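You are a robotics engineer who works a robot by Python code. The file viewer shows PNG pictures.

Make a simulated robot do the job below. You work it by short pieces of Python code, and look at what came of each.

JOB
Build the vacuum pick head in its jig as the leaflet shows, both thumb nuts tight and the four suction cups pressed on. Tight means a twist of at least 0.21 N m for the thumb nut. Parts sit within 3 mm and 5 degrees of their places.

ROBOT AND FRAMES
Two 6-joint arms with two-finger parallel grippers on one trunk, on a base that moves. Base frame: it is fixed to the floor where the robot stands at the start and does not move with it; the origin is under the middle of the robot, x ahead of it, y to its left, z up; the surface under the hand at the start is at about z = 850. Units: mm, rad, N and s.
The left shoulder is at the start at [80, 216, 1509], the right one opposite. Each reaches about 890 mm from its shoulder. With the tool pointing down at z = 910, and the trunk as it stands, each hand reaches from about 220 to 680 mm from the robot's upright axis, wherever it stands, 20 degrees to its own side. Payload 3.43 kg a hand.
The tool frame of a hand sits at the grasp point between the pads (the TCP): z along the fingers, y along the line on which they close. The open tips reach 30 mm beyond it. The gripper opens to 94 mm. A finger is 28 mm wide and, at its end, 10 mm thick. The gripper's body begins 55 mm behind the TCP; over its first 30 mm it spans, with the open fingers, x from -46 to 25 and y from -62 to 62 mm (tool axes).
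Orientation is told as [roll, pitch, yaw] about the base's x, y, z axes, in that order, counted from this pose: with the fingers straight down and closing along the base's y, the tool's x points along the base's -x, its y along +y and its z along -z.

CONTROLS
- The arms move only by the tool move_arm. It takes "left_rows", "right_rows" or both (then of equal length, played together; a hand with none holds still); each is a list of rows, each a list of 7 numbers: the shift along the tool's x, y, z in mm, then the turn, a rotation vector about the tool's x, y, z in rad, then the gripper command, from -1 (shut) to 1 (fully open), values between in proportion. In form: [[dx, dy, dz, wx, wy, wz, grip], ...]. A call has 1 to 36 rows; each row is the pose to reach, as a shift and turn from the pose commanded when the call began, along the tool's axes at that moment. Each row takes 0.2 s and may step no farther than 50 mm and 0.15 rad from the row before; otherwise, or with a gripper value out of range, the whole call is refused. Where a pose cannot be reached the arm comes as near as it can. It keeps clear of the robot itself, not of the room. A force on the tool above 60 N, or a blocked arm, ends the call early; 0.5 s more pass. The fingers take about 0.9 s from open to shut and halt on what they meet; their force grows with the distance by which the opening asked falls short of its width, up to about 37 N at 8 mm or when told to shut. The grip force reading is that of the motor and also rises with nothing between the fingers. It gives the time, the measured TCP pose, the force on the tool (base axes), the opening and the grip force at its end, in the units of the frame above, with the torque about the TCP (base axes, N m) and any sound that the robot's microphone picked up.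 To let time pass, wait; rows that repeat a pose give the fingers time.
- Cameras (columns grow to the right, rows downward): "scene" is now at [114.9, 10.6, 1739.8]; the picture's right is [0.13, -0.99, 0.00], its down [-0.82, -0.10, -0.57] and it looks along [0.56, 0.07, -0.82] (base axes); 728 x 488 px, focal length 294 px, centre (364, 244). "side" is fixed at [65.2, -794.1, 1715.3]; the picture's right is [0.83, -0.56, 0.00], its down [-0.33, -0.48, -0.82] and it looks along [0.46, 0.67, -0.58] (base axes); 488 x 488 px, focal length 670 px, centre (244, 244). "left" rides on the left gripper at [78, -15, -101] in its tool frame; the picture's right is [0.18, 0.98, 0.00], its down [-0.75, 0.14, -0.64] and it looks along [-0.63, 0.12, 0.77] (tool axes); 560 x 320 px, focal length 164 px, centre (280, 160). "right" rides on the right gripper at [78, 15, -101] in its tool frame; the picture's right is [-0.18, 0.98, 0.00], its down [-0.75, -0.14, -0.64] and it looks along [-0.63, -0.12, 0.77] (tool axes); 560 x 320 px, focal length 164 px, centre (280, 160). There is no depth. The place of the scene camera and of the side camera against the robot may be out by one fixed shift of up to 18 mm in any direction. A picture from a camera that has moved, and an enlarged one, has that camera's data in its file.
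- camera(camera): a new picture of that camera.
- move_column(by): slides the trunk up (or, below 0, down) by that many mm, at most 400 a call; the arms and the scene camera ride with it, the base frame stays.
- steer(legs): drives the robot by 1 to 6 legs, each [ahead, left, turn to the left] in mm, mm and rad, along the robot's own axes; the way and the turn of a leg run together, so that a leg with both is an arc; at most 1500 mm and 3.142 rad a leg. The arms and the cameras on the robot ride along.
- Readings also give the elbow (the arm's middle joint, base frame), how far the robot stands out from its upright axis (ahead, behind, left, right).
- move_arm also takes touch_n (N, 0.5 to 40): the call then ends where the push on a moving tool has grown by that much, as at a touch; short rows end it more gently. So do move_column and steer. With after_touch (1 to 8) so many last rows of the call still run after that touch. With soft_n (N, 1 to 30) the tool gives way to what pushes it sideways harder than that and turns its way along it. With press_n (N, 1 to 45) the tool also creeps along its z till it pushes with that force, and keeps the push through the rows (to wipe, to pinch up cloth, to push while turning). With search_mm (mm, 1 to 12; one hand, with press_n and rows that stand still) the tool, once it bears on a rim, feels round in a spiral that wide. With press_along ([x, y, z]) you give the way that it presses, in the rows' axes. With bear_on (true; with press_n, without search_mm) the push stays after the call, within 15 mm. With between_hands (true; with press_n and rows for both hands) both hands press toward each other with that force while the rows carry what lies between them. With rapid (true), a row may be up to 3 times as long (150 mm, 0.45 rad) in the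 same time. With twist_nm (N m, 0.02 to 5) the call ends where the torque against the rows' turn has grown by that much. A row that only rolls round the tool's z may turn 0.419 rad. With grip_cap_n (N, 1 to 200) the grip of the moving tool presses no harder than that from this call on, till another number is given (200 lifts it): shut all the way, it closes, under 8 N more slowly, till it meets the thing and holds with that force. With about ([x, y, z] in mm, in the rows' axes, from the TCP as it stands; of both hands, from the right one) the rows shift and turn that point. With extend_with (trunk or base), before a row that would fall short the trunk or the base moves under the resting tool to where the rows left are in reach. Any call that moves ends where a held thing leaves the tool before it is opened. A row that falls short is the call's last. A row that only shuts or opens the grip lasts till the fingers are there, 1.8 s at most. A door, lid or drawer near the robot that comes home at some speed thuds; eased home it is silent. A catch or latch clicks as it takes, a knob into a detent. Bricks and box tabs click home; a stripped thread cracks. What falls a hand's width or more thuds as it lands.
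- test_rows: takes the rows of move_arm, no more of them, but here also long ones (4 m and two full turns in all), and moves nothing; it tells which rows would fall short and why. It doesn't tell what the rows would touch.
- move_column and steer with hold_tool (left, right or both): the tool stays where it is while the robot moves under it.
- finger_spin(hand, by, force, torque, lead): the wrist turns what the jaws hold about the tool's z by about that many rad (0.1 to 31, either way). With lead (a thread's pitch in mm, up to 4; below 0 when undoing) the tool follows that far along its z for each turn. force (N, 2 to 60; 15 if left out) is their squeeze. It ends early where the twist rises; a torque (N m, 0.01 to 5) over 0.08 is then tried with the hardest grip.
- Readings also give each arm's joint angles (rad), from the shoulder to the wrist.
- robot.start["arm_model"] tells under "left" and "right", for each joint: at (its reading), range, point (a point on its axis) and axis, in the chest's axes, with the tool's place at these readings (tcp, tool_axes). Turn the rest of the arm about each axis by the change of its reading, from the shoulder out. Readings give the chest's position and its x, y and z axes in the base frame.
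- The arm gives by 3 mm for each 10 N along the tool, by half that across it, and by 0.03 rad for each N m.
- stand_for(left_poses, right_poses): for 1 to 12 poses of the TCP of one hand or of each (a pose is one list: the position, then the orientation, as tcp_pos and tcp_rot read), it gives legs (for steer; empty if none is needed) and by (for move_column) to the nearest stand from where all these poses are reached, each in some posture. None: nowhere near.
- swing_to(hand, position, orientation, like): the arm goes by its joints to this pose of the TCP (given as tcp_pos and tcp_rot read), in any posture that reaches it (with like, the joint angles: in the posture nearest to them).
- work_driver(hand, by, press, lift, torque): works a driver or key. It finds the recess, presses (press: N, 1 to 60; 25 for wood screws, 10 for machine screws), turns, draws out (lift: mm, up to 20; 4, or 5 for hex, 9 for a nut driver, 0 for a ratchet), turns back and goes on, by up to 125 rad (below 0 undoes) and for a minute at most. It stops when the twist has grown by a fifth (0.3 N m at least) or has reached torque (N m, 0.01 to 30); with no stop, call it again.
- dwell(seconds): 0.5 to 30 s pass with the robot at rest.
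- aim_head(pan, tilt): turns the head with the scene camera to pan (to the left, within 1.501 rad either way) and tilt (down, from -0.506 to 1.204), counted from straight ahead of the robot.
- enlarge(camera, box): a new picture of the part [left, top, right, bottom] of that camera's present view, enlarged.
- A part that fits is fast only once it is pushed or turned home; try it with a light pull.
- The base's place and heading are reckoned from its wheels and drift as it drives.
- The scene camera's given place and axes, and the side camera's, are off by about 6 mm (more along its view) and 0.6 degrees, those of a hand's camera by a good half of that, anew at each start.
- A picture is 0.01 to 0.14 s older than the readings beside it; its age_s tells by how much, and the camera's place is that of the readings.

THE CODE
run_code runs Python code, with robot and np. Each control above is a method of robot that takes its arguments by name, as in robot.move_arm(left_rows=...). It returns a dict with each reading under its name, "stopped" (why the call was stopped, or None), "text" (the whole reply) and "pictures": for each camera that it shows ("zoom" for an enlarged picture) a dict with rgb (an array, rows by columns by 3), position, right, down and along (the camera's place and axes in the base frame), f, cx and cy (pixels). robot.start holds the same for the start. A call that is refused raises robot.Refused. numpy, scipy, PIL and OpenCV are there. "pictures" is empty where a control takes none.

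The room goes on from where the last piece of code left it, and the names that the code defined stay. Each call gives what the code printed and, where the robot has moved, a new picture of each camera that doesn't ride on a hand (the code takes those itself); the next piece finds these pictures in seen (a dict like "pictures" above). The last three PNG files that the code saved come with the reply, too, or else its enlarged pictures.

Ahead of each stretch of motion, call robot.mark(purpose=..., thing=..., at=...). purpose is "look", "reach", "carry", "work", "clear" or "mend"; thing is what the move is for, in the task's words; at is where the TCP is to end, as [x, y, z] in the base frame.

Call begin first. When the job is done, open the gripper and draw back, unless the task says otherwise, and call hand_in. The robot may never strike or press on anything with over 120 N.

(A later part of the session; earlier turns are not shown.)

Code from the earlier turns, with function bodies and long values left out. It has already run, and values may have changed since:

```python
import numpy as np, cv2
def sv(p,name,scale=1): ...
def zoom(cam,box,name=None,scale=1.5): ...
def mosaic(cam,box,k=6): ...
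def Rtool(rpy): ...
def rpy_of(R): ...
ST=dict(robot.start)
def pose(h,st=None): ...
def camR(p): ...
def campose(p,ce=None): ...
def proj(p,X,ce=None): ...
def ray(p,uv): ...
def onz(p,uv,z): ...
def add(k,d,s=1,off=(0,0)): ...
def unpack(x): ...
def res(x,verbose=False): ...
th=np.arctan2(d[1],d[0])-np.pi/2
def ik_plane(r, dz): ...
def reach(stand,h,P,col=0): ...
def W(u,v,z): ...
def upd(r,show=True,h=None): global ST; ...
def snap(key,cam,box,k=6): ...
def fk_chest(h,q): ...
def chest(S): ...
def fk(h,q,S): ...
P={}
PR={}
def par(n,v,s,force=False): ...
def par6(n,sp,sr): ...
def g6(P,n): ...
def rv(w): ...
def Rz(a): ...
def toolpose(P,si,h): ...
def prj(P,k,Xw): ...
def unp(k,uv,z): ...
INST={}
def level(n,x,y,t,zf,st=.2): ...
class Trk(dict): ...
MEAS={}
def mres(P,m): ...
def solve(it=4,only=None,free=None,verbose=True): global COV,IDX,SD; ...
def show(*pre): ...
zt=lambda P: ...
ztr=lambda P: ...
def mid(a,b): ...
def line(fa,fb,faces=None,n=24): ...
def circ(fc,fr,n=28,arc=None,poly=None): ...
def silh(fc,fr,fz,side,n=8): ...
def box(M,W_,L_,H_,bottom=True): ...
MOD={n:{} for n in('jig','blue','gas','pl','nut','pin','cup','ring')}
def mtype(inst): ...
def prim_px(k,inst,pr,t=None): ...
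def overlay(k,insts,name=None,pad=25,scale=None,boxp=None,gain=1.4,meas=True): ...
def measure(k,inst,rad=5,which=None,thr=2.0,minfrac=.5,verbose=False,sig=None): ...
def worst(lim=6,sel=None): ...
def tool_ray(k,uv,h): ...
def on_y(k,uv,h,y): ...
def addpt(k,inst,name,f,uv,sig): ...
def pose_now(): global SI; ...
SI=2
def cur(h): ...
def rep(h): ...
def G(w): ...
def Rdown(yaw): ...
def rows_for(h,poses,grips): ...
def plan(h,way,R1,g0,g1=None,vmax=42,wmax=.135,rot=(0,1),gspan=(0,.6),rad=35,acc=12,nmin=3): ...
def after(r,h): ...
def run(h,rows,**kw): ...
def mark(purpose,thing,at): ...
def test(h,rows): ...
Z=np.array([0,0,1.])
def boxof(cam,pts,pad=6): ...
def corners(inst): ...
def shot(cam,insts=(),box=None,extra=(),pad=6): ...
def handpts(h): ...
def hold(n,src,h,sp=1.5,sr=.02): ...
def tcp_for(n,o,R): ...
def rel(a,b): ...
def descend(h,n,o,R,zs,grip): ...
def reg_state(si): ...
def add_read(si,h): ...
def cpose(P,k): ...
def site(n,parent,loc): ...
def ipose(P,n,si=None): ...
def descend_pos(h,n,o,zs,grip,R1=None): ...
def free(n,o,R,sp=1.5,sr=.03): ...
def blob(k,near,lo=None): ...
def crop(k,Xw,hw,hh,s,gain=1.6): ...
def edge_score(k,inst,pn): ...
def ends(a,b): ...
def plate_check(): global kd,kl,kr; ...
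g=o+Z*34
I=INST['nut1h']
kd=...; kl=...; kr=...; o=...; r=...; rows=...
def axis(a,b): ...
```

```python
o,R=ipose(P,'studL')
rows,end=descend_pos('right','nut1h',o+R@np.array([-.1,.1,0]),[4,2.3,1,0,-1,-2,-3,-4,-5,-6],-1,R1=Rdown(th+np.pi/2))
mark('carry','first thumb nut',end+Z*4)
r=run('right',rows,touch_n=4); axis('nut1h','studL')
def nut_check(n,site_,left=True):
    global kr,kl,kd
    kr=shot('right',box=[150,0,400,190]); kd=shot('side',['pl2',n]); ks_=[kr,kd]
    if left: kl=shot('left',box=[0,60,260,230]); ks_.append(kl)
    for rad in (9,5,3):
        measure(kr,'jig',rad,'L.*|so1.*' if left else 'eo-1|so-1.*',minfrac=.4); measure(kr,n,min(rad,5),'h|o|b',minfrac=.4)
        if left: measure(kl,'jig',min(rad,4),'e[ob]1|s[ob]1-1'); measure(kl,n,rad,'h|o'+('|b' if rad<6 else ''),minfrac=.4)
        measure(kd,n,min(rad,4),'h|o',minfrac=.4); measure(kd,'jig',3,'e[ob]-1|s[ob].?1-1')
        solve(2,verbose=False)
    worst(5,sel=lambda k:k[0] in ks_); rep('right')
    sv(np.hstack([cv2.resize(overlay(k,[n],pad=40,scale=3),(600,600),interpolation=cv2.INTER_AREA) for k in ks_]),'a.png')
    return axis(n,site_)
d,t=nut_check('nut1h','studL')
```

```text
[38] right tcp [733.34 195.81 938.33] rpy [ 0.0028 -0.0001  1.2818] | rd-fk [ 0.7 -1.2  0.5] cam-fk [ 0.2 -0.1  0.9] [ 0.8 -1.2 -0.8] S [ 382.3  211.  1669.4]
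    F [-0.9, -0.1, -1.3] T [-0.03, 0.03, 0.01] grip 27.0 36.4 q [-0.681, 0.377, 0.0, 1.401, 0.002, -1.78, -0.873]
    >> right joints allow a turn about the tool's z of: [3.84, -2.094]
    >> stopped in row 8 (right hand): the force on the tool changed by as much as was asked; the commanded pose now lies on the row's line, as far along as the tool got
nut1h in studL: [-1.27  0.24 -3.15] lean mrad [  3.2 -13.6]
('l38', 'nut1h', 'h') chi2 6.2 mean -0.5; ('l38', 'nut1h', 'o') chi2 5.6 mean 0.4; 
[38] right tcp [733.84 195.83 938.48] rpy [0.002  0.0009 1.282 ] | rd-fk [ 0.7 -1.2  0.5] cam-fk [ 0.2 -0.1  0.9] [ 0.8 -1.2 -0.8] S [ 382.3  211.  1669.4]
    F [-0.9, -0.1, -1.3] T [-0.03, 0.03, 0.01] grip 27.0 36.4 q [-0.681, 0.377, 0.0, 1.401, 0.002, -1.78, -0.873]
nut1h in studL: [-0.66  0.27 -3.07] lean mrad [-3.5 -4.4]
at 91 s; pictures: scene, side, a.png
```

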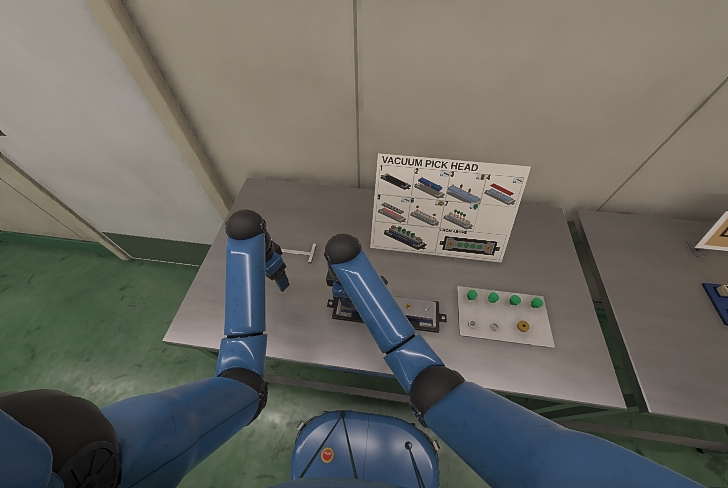

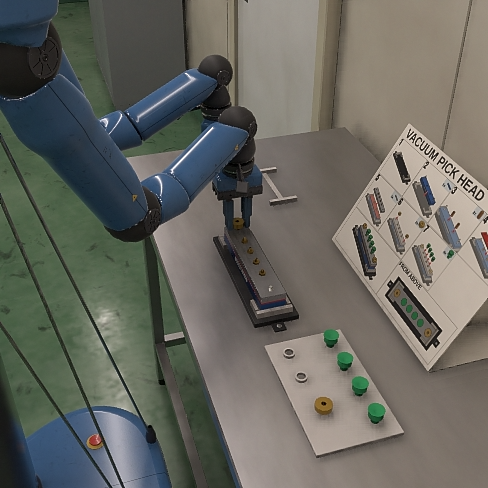

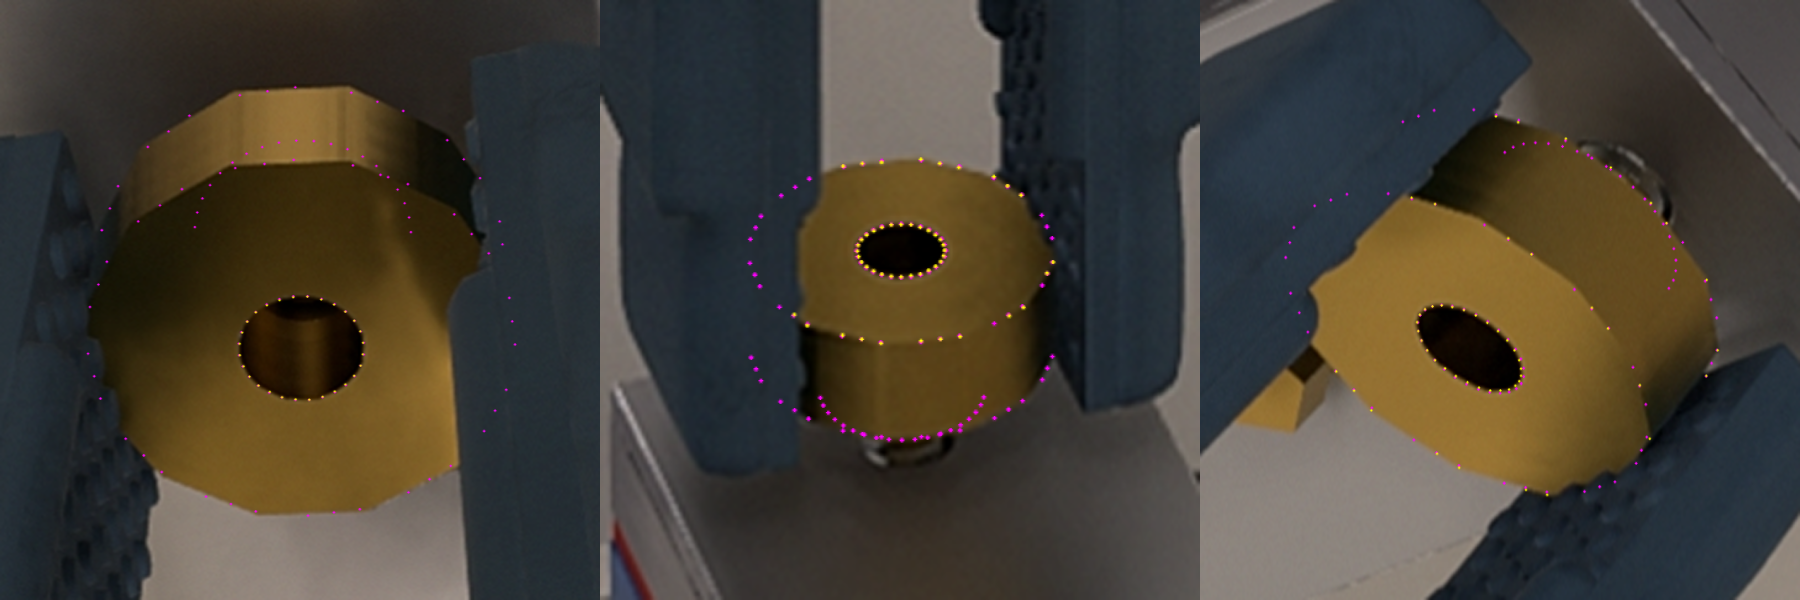

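```python
p0,_=cur('right'); mark('work','first thumb nut',p0-Z*.7)
rows=[[0,0,0,0,0,a,-1] for a in (0.05,.25,.6,1.0,1.4,1.8,2.2,2.6,3.0,3.35,3.55)]
r=run('right',rows,press_n=5,twist_nm=.18); axis('nut1h','studL')
```

```text
[39] right tcp [734.   195.21 938.25] rpy [-0.0021 -0.0004 -2.2672] | rd-fk [ 0.3 -0.4 -1.2] cam-fk [ 0.1  0.7 -0.2] [0.8 0.3 0.6] S [ 381.1  210.9 1669.5]
    F [-0.6, -1.0, 5.6] T [-0.02, 0.02, 0.04] grip 27.0 37.5 q [-0.679, 0.38, 0.0, 1.395, 0.002, -1.777, 2.674]
    >> right joints allow a turn about the tool's z of: [0.175, -5.585]
nut1h in studL: [-0.39 -0.08 -3.3 ] lean mrad [9.2 2.2]
at 94 s; pictures: scene, side
```

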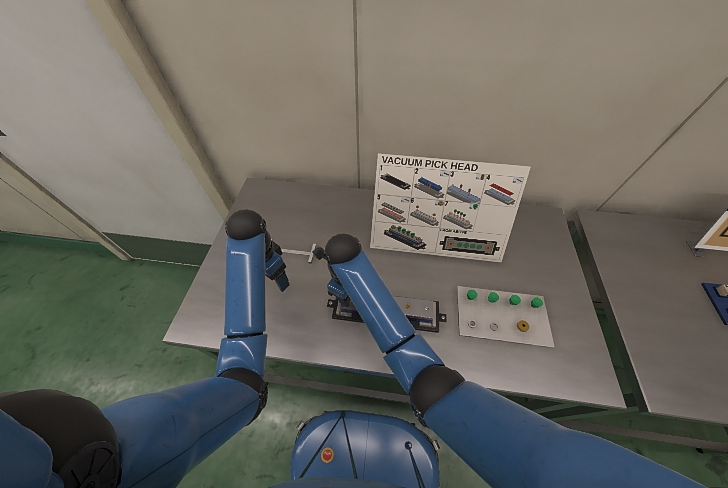

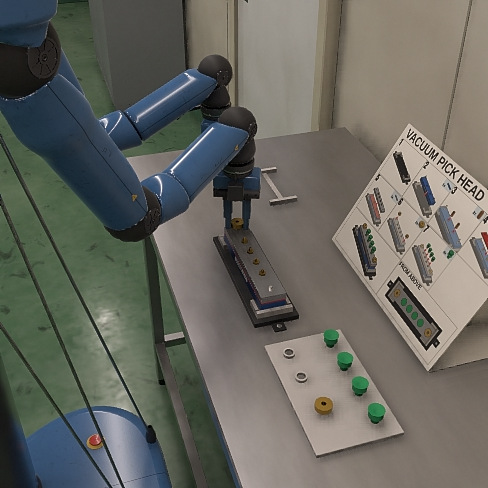

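```python
def nut_meas(n,site_,z_guess,yaw_guess=None,left=True,right=False,name='a.png'):
    """free-standing fit of a nut on its stud"""
    o,R=ipose(P,site_); free(n,o+Z*z_guess,Rz(0),[.6,.6,3],[.02,.02,1.])
    kd=shot('side',['jig',n]); ks_=[kd]; measure(kd,'jig',3,'e[ob]-1|s[ob].?1-1')
    if left: kl=shot('left',box=[0,60,260,230]); ks_.append(kl); measure(kl,'jig',5,'e[ob]1|s[ob]1-1')
    if right: kr=shot('right',box=[150,0,400,190]); ks_.append(kr)
    for rad in (9,5):
        for k in ks_: measure(k,n,rad if k[0]!='d' else rad-2,'h',minfrac=.4)
        solve(2,verbose=False)
    sc=[]
    for t in np.radians(np.arange(0,30,1.)):
        P[n+'.5']=t; sc.append((sum(edge_score(k,n,'o') for k in ks_),t))
    P[n+'.5']=max(sc)[1]
    for rad in (3,3):
        for k in ks_: measure(k,n,rad,'h|o|b',minfrac=.4)
        solve(2,verbose=False)
    print([key for key in MEAS if key[1]==n]); worst(5,sel=lambda k:k[0] in ks_)
    sv(np.hstack([cv2.resize(overlay(k,[n],pad=40,scale=3),(600,600),interpolation=cv2.INTER_AREA) for k in ks_]),name)
    print('sd z %.2f, turn mod 30 deg: %.1f'%(SD[n+'.2'],np.degrees(P[n+'.5'])))
    return axis(n,site_)
d,t=nut_meas('nut1a','studL',-3.5)
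```

```text
[('d39', 'nut1a', 'h'), ('d39', 'nut1a', 'o'), ('d39', 'nut1a', 'b'), ('l39', 'nut1a', 'h'), ('l39', 'nut1a', 'b')]

sd z 0.31, turn mod 30 deg: 27.9
nut1a in studL: [-0.72  0.05 -3.63] lean mrad [-0.4  2.1]
at 94 s; pictures: a.png
```

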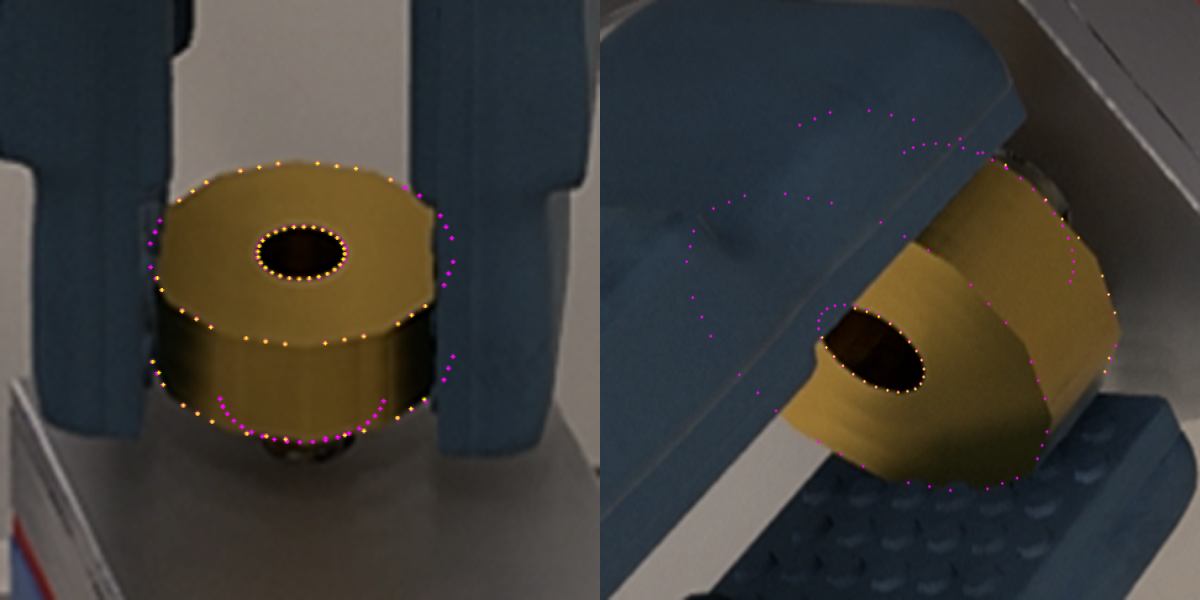

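```python
p0,_=cur('right'); mark('work','first thumb nut',p0-Z*4.8)
r=robot.finger_spin(hand='right',by=31,force=15,torque=.32,lead=1.25); print(r['text']); after(r,'right')
d,t=nut_meas('nut1b','studL',-8.3)
```

```text
time: 160.7
left_tcp_pos: [804.6, 387.1, 968.3]
left_tcp_rot: [-0.004, 0.003, -0.788]
left_wrist_force: [0.9, 1.2, 0.3]
left_mean force: [-0.34, -0.1, 0.0]
left_torque: [-0.03, -0.02, -0.01]
left_grip_width: 67.7
left_gripper_force: 0.1
left_joint angles: [0.199, 0.162, 0.0, 1.803, 0.0, -1.967, -0.716]
left_elbow: [495.9, 407.2, 1086.0]
right_tcp_pos: [734.4, 195.1, 931.6]
right_tcp_rot: [-0.004, 0.006, 0.739]
right_wrist_force: [0.4, -0.9, -1.2]
right_mean force: [0.47, 0.2, 0.07]
right_torque: [0.0, 0.01, 0.0]
right_grip_width: 42.5
right_gripper_force: 0.0
right_joint angles: [-0.682, 0.379, 0.0, 1.377, -0.007, -1.761, -0.332]
right_elbow: [439.0, 71.1, 1111.7]
trunk travel left (down, up): [-770.0, 70.0]
robot x, y, heading: [269.6, 232.3, -0.277]
stands out: [522.0, 397.0, 349.0, 358.0]
chest position: [269.9, 230.4, 1438.2]
chest axes: [[0.9631, -0.2692, -0.0001], [0.2692, 0.9631, -0.0001], [0.0001, 0.0001, 1.0]]
head pan, tilt: [0.126, 0.969]
stops so far: 1
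fingers rolled: 21.886
strokes: 11
stopped: the twist at the wrist rose to the torque asked for
[40] right tcp [734.32 194.75 931.75] rpy [-0.0052  0.0069  0.74  ] | rd-fk [ 0.1  0.4 -0.2] cam-fk [0.7 1.6 0.9] [-0.4 -1.  -0.3] S [ 382.   211.  1669.4]
    F [0.4, -0.9, -1.2] T [0.0, 0.01, 0.0] grip 42.5 0.0 q [-0.682, 0.379, 0.0, 1.377, -0.007, -1.761, -0.332]
    >> left_mean force: [-0.34, -0.1, 0.0]
    >> right_mean force: [0.47, 0.2, 0.07]
    >> fingers rolled: 21.886
    >> strokes: 11
    >> stopped: the twist at the wrist rose to the torque asked for
[('d40', 'nut1b', 'h'), ('d40', 'nut1b', 'o'), ('d40', 'nut1b', 'b'), ('l40', 'nut1b', 'h'), ('l40', 'nut1b', 'o'), ('l40', 'nut1b', 'b')]

sd z 0.31, turn mod 30 deg: 22.9
nut1b in studL: [ 0.34  0.04 -8.01] lean mrad [-3.8  1.1]
at 161 s; pictures: scene, side, a.png
```

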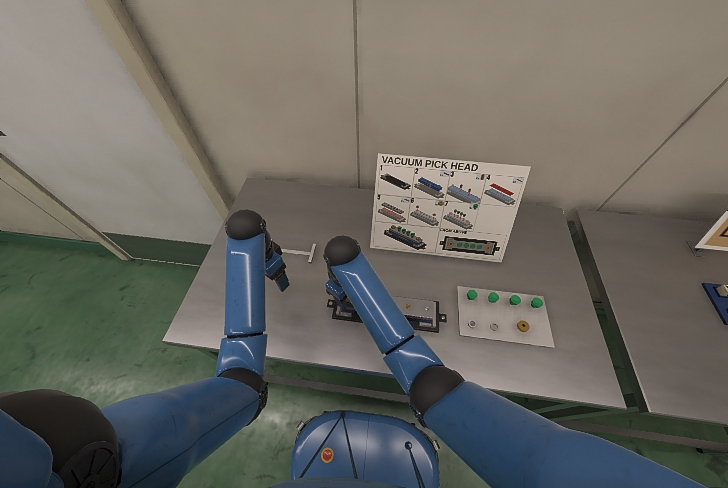

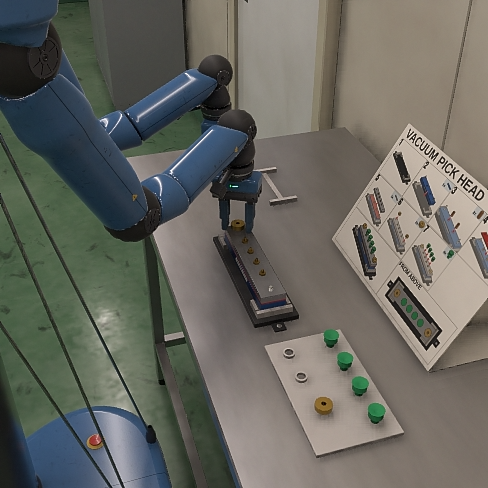

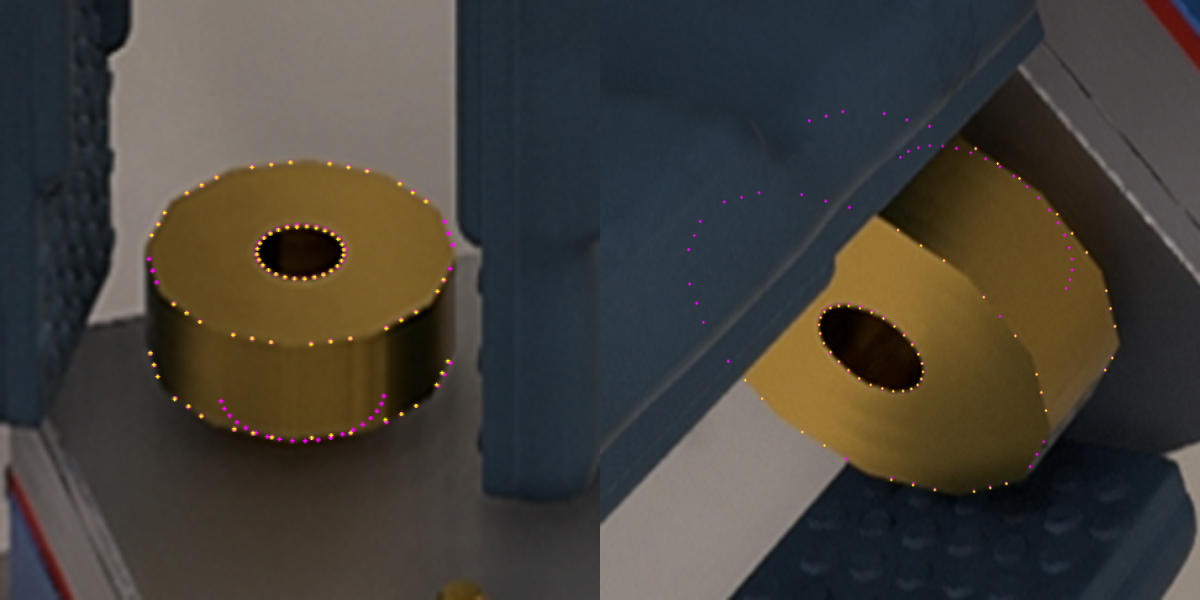

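```python
o,R=ipose(P,'nut2'); g=o+Z*34; pre=g+Z*20; p0,_=cur('right'); zc=958; yaw2=P['nut2.t']+np.pi/12
rows=plan('right',[np.r_[p0[:2],zc],np.r_[g[:2],zc],pre],Rdown(yaw2),G(44),rad=24,acc=10,rot=(.1,.9))
mark('reach','second thumb nut',g)
r=run('right',rows); print(pre)
def look_tray(n,others,box=[140,10,460,180]):
    global kr
    kr=shot('right',box=box)
    for rad in (12,6,3):
        c=measure(kr,n,rad,'h|o|t')
        for i in others: measure(kr,i,min(rad,8),'h|i|o|t')
        solve(2,verbose=False)
    worst(5,sel=lambda k:k[0]==kr); overlay(kr,[n],'a.png',pad=200); rep('right'); return c,axis(n,'Tr')[0]
c,d=look_tray('nut2',['ring1','ring2','cup1','cup2','cup3','cup4'])
if c==2 and np.hypot(*d[:2])<4:
    o,R=ipose(P,'nut2'); g=o+Z*34
    r=run('right',plan('right',[g],Rdown(yaw2),G(44),acc=8))
    c,d=look_tray('nut2',['ring1','ring2','cup1','cup2'])
```

```text
[41] right tcp [ 596.79 -267.75  910.83] rpy [ 0.0008  0.0007 -0.0036] | rd-fk [ 0.4 -1.   0.3] cam-fk [-0.5  0.2  0.2] [-0.7 -1.8 -2. ] S [ 382.1  210.5 1669.4]
    F [-0.5, -0.9, -1.1] T [-0.04, 0.03, 0.02] grip 42.5 0.0 q [0.445, 0.155, 0.0, 1.628, 0.0, -1.784, -0.714]
    >> right joints allow a turn about the tool's z of: [3.665, -2.269]
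[ 595.883 -267.418  911.01 ]

[41] right tcp [ 597.06 -267.89  911.33] rpy [ 0.0003  0.0007 -0.004 ] | rd-fk [ 0.4 -1.   0.3] cam-fk [-0.5  0.2  0.2] [-0.7 -1.8 -2. ] S [ 382.1  210.5 1669.4]
    F [-0.5, -0.9, -1.1] T [-0.04, 0.03, 0.02] grip 42.5 0.0 q [0.445, 0.155, 0.0, 1.628, 0.0, -1.784, -0.714]
nut2 in Tr: [ 1.17  0.46 54.33] lean mrad [0.7 0.3]
[42] right tcp [ 596.13 -266.95  890.49] rpy [-0.     -0.     -0.0036] | rd-fk [ 0.7 -0.3  0.3] cam-fk [-0.1 -0.8  1.1] [ 1.7  0.3 -0. ] S [ 382.2  210.8 1669.4]
    F [0.1, 0.3, 0.3] T [-0.01, 0.02, 0.02] grip 42.5 0.0 q [0.445, 0.148, 0.0, 1.573, 0.0, -1.721, -0.714]
    >> right joints allow a turn about the tool's z of: [3.665, -2.269]

[42] right tcp [ 596.11 -267.15  890.89] rpy [ 0.0005  0.0004 -0.0036] | rd-fk [ 0.7 -0.3  0.3] cam-fk [-0.1 -0.8  1.1] [ 1.7  0.3 -0. ] S [ 382.2  210.8 1669.4]
    F [0.1, 0.3, 0.3] T [-0.01, 0.02, 0.02] grip 42.5 0.0 q [0.445, 0.148, 0.0, 1.573, 0.0, -1.721, -0.714]
nut2 in Tr: [ 0.24 -0.26 33.9 ] lean mrad [0.4 0.5]
at 166 s; pictures: scene, side, a.png
```

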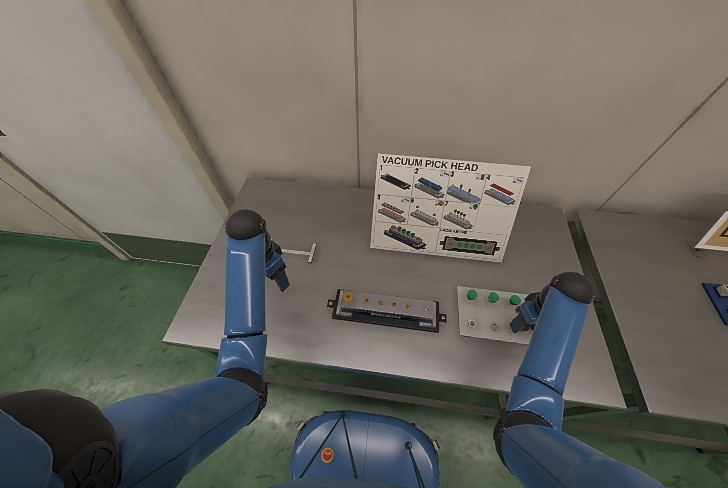

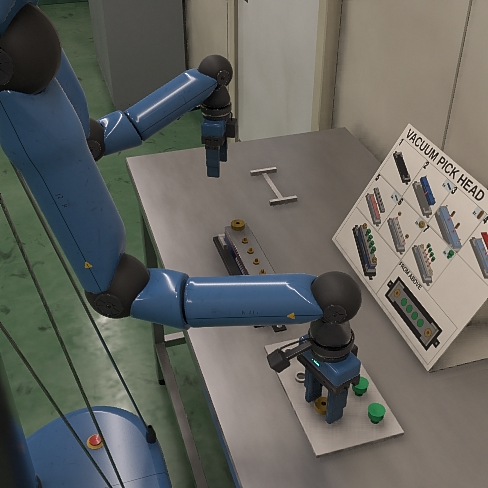

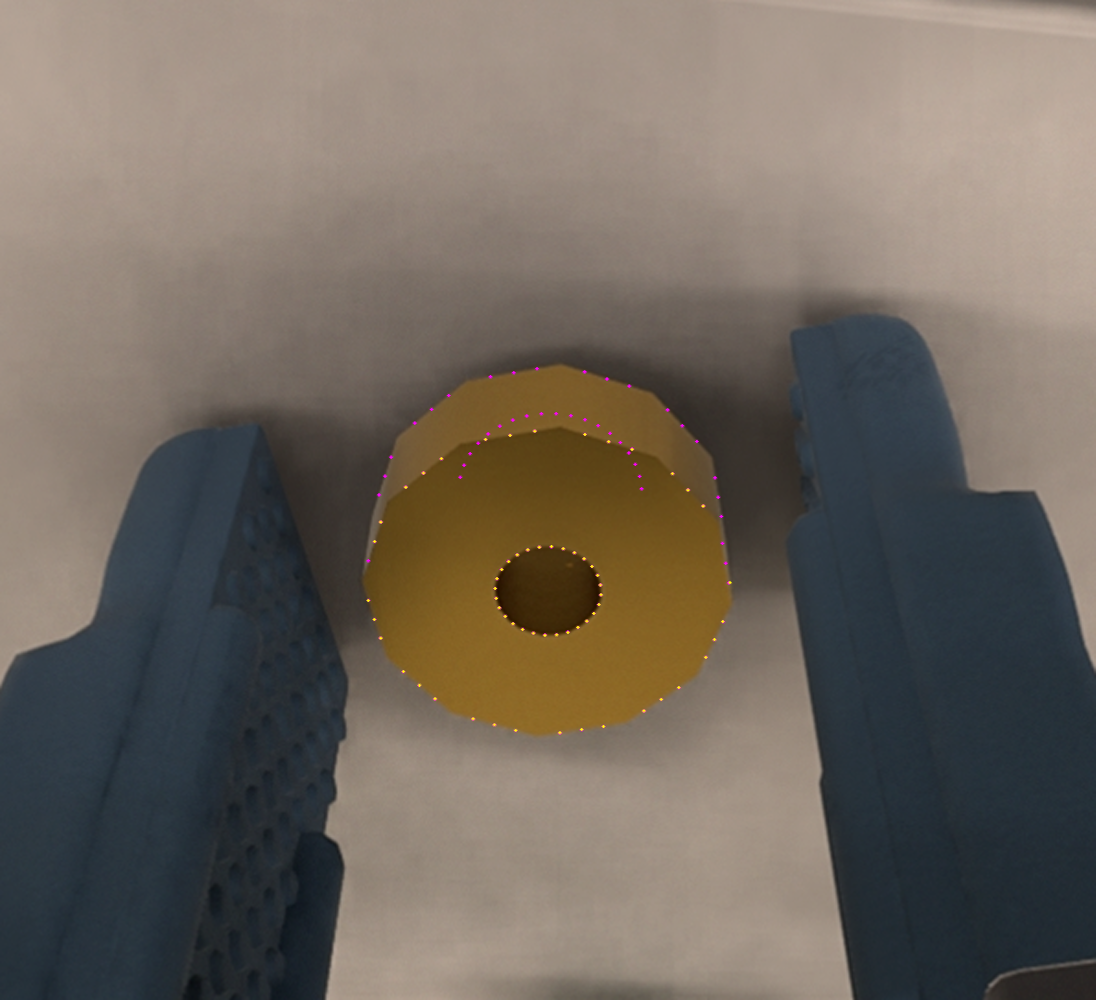

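```python
o,R=ipose(P,'blue5'); level('blue6',o[0],o[1],P['blue5.t'],lambda P:P['z0']+P['j.h'],.005); PR['blue6.x']=(o[0],.7); PR['blue6.y']=(o[1],.7)
o,R=ipose(P,'pl2'); free('pl3',o,R,[.7,.7,.2],[.001,.002,.005])
kl=shot('left',box=[0,60,260,230]); ks=shot('scene',['jig','pl3']); kd=shot('side',['jig','pl3'])
for rad in (6,3):
    measure(kl,'jig',rad,'e[ob]1|s[ob]1-1'); measure(kl,'blue6',rad,'st-1'); measure(kl,'pl3',rad,'bt[23]|tl1.*|te-1')
    measure(ks,'blue6',2,'st-1');measure(ks,'jig',3,'eo.*|s[ob].*-1');measure(ks,'pl3',2,'bt.*|te1');measure(ks,'nut1b',2,'h|o')
    measure(kd,'pl3',3,'bt.*|tl11')
    solve(2,verbose=False)
worst(6,sel=lambda k:k[0] in(ks,kd,kl)); ends('blue6','jig'); ends('pl3','blue6'); axis('nut1b','pl3')
site('studR','blue6',lambda P:(0,-P['s.l'],P['b.H']+P['s.h']))
hold('nut2h','nut2','right',.8,.02); I=INST['nut2h']; INST['nut2h']=(I[0],I[1],I[2]*[1,0,1],I[3])
mark('reach','second thumb nut',g)
r=run('right',[[0,0,0,0,0,0,-1]],grip_cap_n=200)
if 25<ST['right_grip_width']<31 and not r['stopped']:
    o,R=ipose(P,'studR'); p1=o+Z*(34+4); p0,_=cur('right'); zc=960
    rows=plan('right',[np.r_[p0[:2],zc-10],np.r_[p1[:2],zc],p1],Rdown(th+np.pi/2),-1,rad=30,rot=(.08,.95))
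    mark('carry','second thumb nut',p1)
    r=run('right',rows)
    kr=shot('right',box=[150,0,400,190]); kl=shot('left',box=[0,60,260,260]); kd=shot('side',['jig','pl3','nut2h'])
    for rad in (9,5,3):
        measure(kr,'jig',rad,'e[ob]-1|s[ob]-1-1',minfrac=.4); measure(kr,'nut2h',min(rad,6),'h|o|b',minfrac=.4)
        measure(kl,'jig',min(rad,4),'e[ob]1|s[ob]1-1'); measure(kl,'nut2h',rad,'h|o'+('|b' if rad<6 else ''),minfrac=.4); measure(kl,'blue6',3,'st-1')
        measure(kd,'nut2h',min(rad,5),'h|o|b',minfrac=.4); measure(kd,'jig',3,'e[ob]-1|s[ob]-1-1');measure(kd,'pl3',2,'be-1')
        solve(2,verbose=False)
    worst(5,sel=lambda k:k[0] in(kd,kl,kr)); axis('nut2h','studR'); axis('nut2h','Tr')
    overlay(kr,['pl3','nut2h','jig'],'a.png',pad=100);overlay(kl,['nut2h','blue6'],'b.png',boxp=[0,600,500,1000]);overlay(kd,['blue6','nut2h'],'c.png')
```

```text
blue6 in jig: [ 0.37 -0.02 12.06] mrad [0.  0.  0.9]
   at left stud [ 0.28 -0.02 12.06] at right stud [ 0.47 -0.02 12.06]
pl3 in blue6: [ 0.43 -0.32 24.75] mrad [-0.   0.9 -0.6]
   at left stud [ 0.49 -0.32 24.75] at right stud [ 0.36 -0.32 24.75]
nut1b in pl3: [ -0.16 108.17  14.27] lean mrad [-4.5  0.8]
[43] right tcp [ 595.31 -267.32  889.89] rpy [ 0.0013  0.0014 -0.0036] | rd-fk [ 1.2 -0.1  0.4] cam-fk [ 0.4 -0.3  1.1] [ 0.2 -0.7 -0.2] S [ 382.1  210.8 1669.4]
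    F [-0.3, 0.3, -0.2] T [0.01, 0.02, 0.01] grip 27.7 36.8 q [0.447, 0.148, 0.0, 1.571, 0.0, -1.721, -0.716]
    >> left_mean force: [-0.26, -0.01, 0.08]
    >> right_mean force: [-0.02, 0.08, 0.28]
    >> right joints allow a turn about the tool's z of: [3.665, -2.269]
[44] right tcp [672.76 -10.25 946.19] rpy [-0.0006 -0.0023  1.2811] | rd-fk [ 0.   0.2 -0.2] cam-fk [ 0.4 -1.6  1. ] [ 1.  -0.7 -0.6] S [ 382.1  210.6 1669.4]
    F [0.1, -0.1, -0.3] T [-0.02, 0.01, -0.01] grip 27.7 37.1 q [-0.239, 0.101, 0.0, 1.808, 0.002, -1.908, -1.314]
    >> right joints allow a turn about the tool's z of: [4.189, -1.571]

nut2h in studR: [-0.03  1.24  5.89] lean mrad [-1.1 -2.1]
nut2h in Tr: [ 0.21  0.05 32.99] lean mrad [-2.1 -1.9]
at 170 s; pictures: scene, side, a.png, b.png, c.png
```

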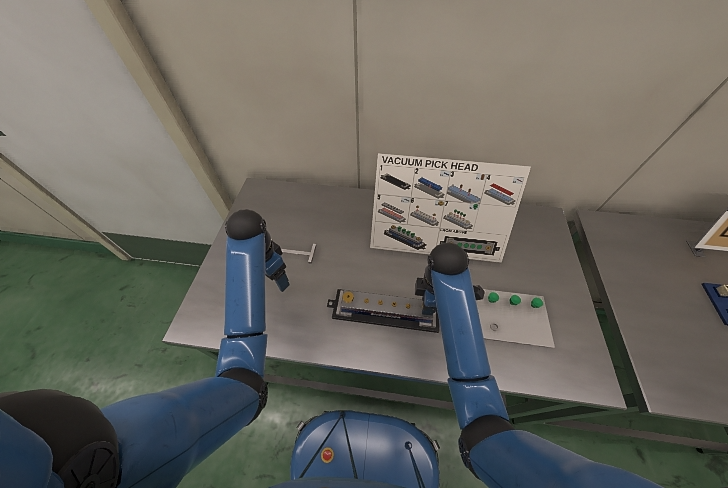

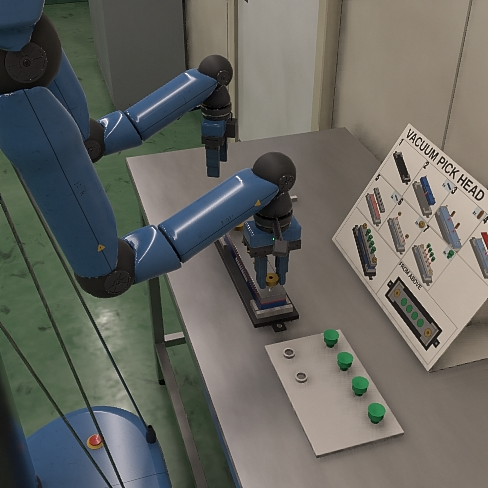

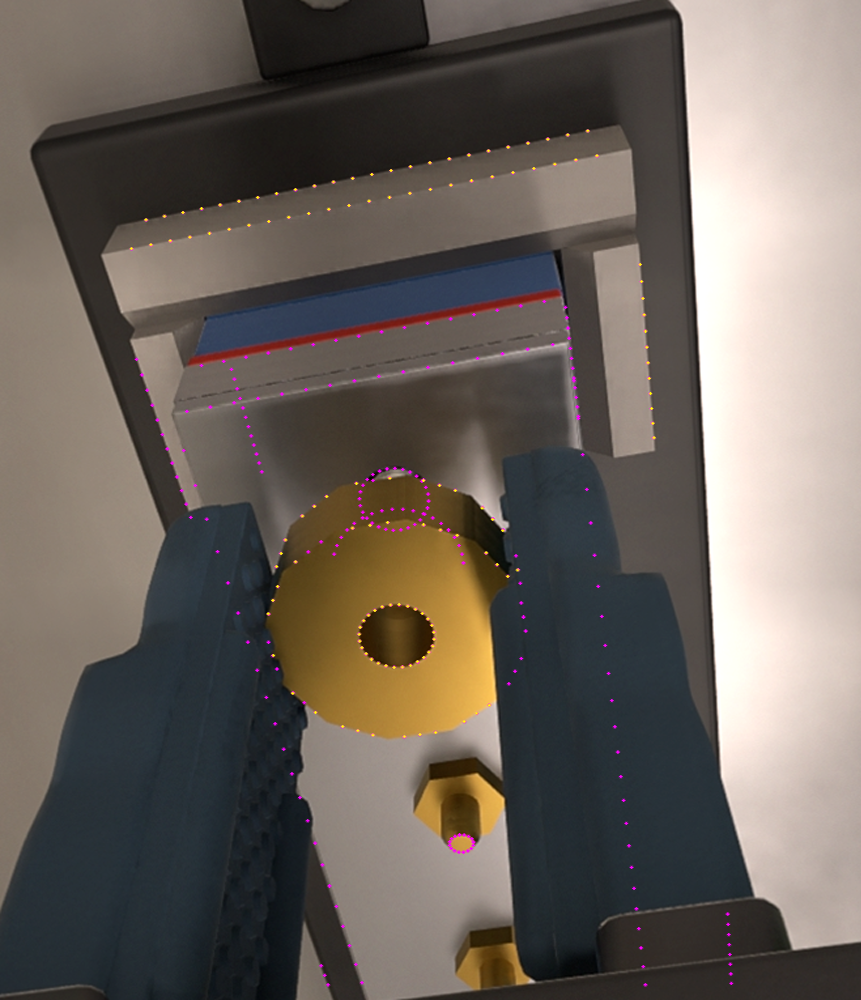

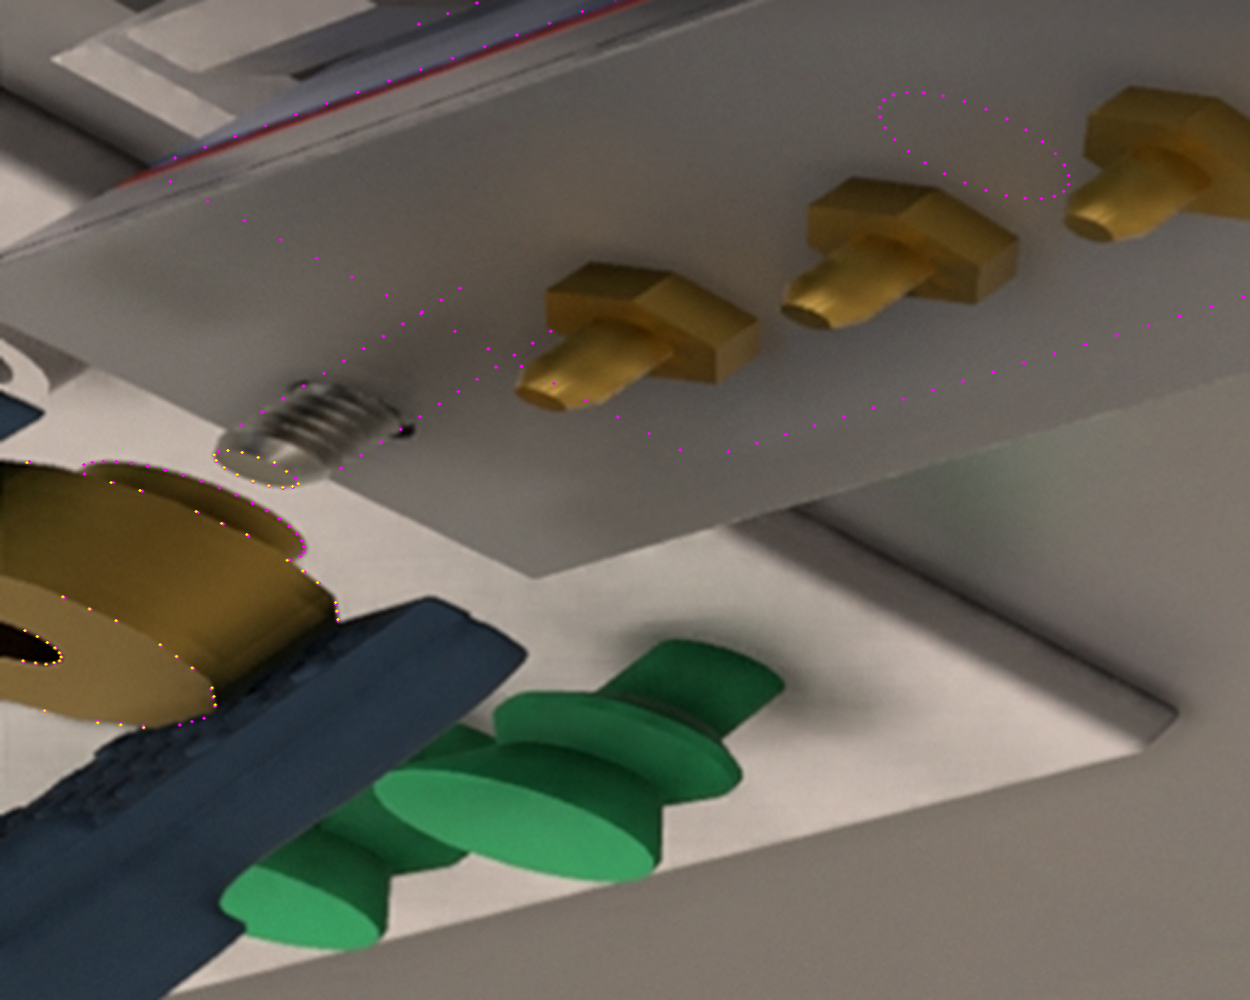

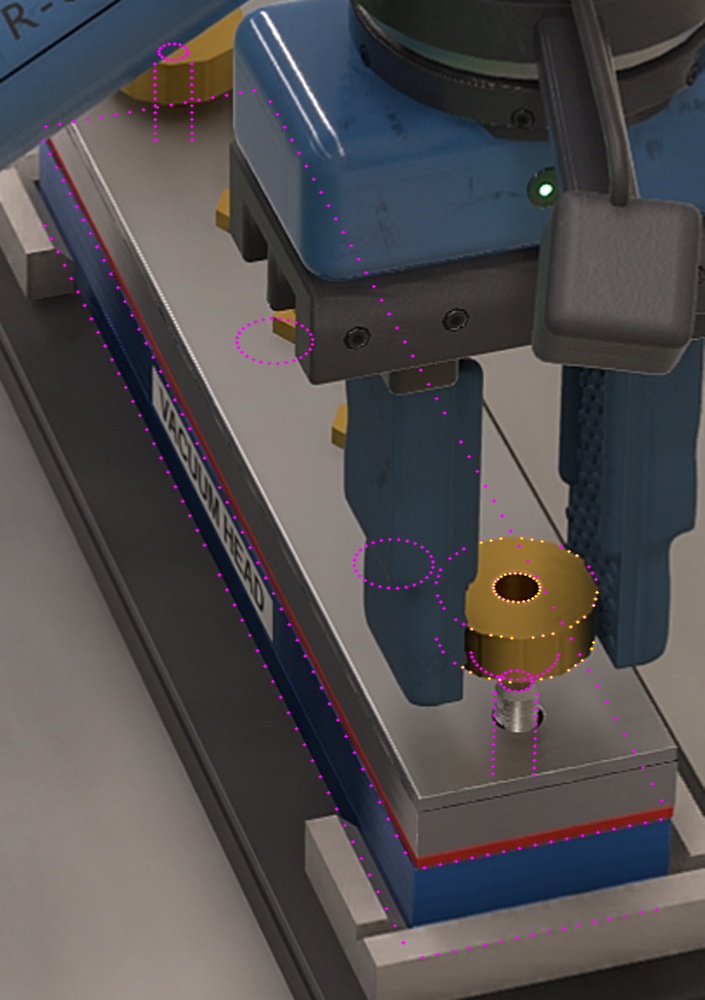

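```python
o,R=ipose(P,'studR')
rows,end=descend_pos('right','nut2h',o+R@np.array([0,.1,0]),[4,2.3,1,0,-1,-2,-3,-4,-5,-6],-1,R1=Rdown(th+np.pi/2))
mark('carry','second thumb nut',end+Z*3)
r=run('right',rows,touch_n=4); d,t=axis('nut2h','studR')
if d[2]<-2.3:
    p0,_=cur('right'); mark('work','second thumb nut',p0-Z*.8)
    rows=[[0,0,0,0,0,a,-1] for a in (0.05,.25,.6,1.0,1.4,1.8,2.2,2.6,3.0,3.4,3.75,3.95)]
    r=run('right',rows,press_n=5,twist_nm=.18); axis('nut2h','studR')
d,t=nut_meas('nut2a','studR',-3.6,right=True)
```

```text
[45] right tcp [672.02 -11.79 937.69] rpy [0.0002 0.007  1.2803] | rd-fk [1.6 0.4 0.9] cam-fk [ 0.3 -1.2  1.6] [ 0.4 -2.3  2.6] S [ 382.2  210.9 1669.4]
    F [0.3, 0.7, -2.1] T [0.0, 0.05, -0.01] grip 26.8 37.1 q [-0.239, 0.096, 0.0, 1.787, -0.007, -1.885, -1.316]
    >> right joints allow a turn about the tool's z of: [4.189, -1.571]
    >> stopped in row 7 (right hand): the force on the tool changed by as much as was asked; the commanded pose now lies on the row's line, as far along as the tool got
nut2h in studR: [-0.95 -0.88 -3.17] lean mrad [2.1 9. ]
[46] right tcp [672.   -12.04 936.39] rpy [-0.0007 -0.0056 -2.6722] | rd-fk [ 2.1 -0.1  2.1] cam-fk [1.8 1.2 1.5] [ 0.1 -2.3  0.1] S [ 381.1  211.1 1669.5]
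    F [-0.6, -0.8, 4.5] T [0.04, 0.01, 0.04] grip 26.8 37.0 q [-0.236, 0.099, 0.0, 1.778, -0.002, -1.883, 2.635]
    >> right joints allow a turn about the tool's z of: [0.349, -5.585]
nut2h in studR: [-0.8  -0.69 -4.48] lean mrad [1.7 3.3]
[('d46', 'nut2a', 'h'), ('d46', 'nut2a', 'o'), ('d46', 'nut2a', 'b'), ('l46', 'nut2a', 'o'), ('l46', 'nut2a', 'b'), ('r46', 'nut2a', 'h'), ('r46', 'nut2a', 'o'), ('r46', 'nut2a', 'b')]
('l46', 'nut2a', 'b') chi2 18.1 mean 0.3; 
sd z 0.31, turn mod 30 deg: 4.3
nut2a in studR: [-0.37 -0.16 -3.78] lean mrad [ 1.2 -3.6]
at 175 s; pictures: scene, side, a.png
```

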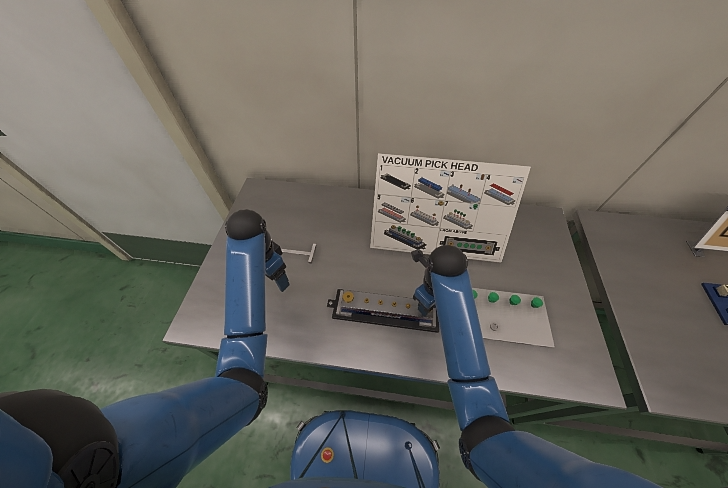

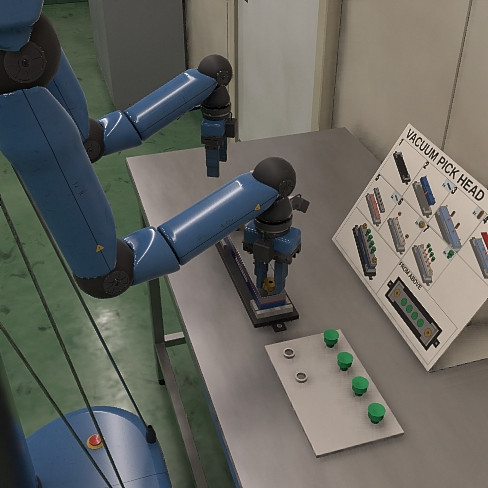

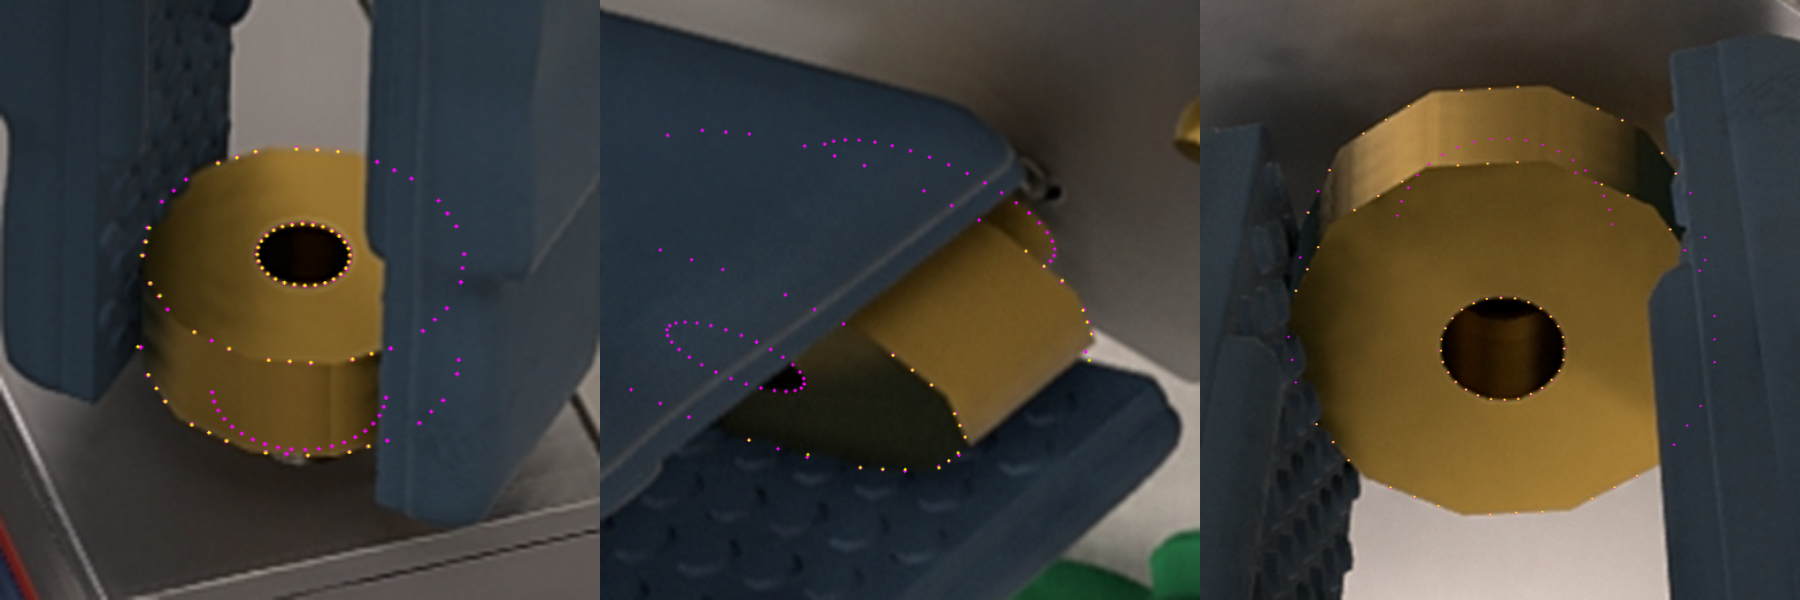

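```python
p0,_=cur('right'); mark('work','second thumb nut',p0-Z*4.2)
r=run('right',[[0,0,-1.7,0,0,0,-1]])
r=robot.finger_spin(hand='right',by=31,force=15,torque=.32,lead=1.25); after(r,'right')
d,t=nut_meas('nut2b','studR',-8.1,right=True)
```

```text
[47] right tcp [672.6  -12.05 937.31] rpy [-0.     -0.0041 -2.6722] | rd-fk [ 1.5 -0.1  1.2] cam-fk [1.4 1.2 0.4] [ 0.  -0.4 -0.1] S [ 381.8  211.  1669.3]
    F [-1.5, 0.1, 0.2] T [-0.01, -0.04, -0.06] grip 26.8 37.0 q [-0.236, 0.099, 0.0, 1.782, -0.002, -1.885, 2.635]
    >> right joints allow a turn about the tool's z of: [0.349, -5.585]
[48] right tcp [673.39 -12.43 931.55] rpy [-0.0056 -0.0014 -1.3364] | rd-fk [-0.1 -0.3  0.6] cam-fk [-0.6  1.2  0. ] [-0.2  1.4 -0.1] S [ 382.3  210.8 1669.4]
    F [0.5, 0.0, 0.3] T [0.04, 0.04, -0.03] grip 42.1 0.1 q [-0.236, 0.098, 0.0, 1.765, -0.003, -1.868, 1.299]
    >> left_mean force: [-0.03, -0.22, -0.02]
    >> right_mean force: [-0.44, -0.06, 0.53]
    >> fingers rolled: 21.677
    >> strokes: 10
    >> stopped: the twist at the wrist rose to the torque asked for
[('d48', 'nut2b', 'h'), ('d48', 'nut2b', 'o'), ('d48', 'nut2b', 'b'), ('l48', 'nut2b', 'h'), ('l48', 'nut2b', 'o'), ('l48', 'nut2b', 'b'), ('r48', 'nut2b', 'h'), ('r48', 'nut2b', 'o'), ('r48', 'nut2b', 'b')]

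sd z 0.30, turn mod 30 deg: 5.9
nut2b in studR: [ 0.02 -0.55 -8.05] lean mrad [ 0.1 -0.8]
at 241 s; pictures: scene, side, a.png
```

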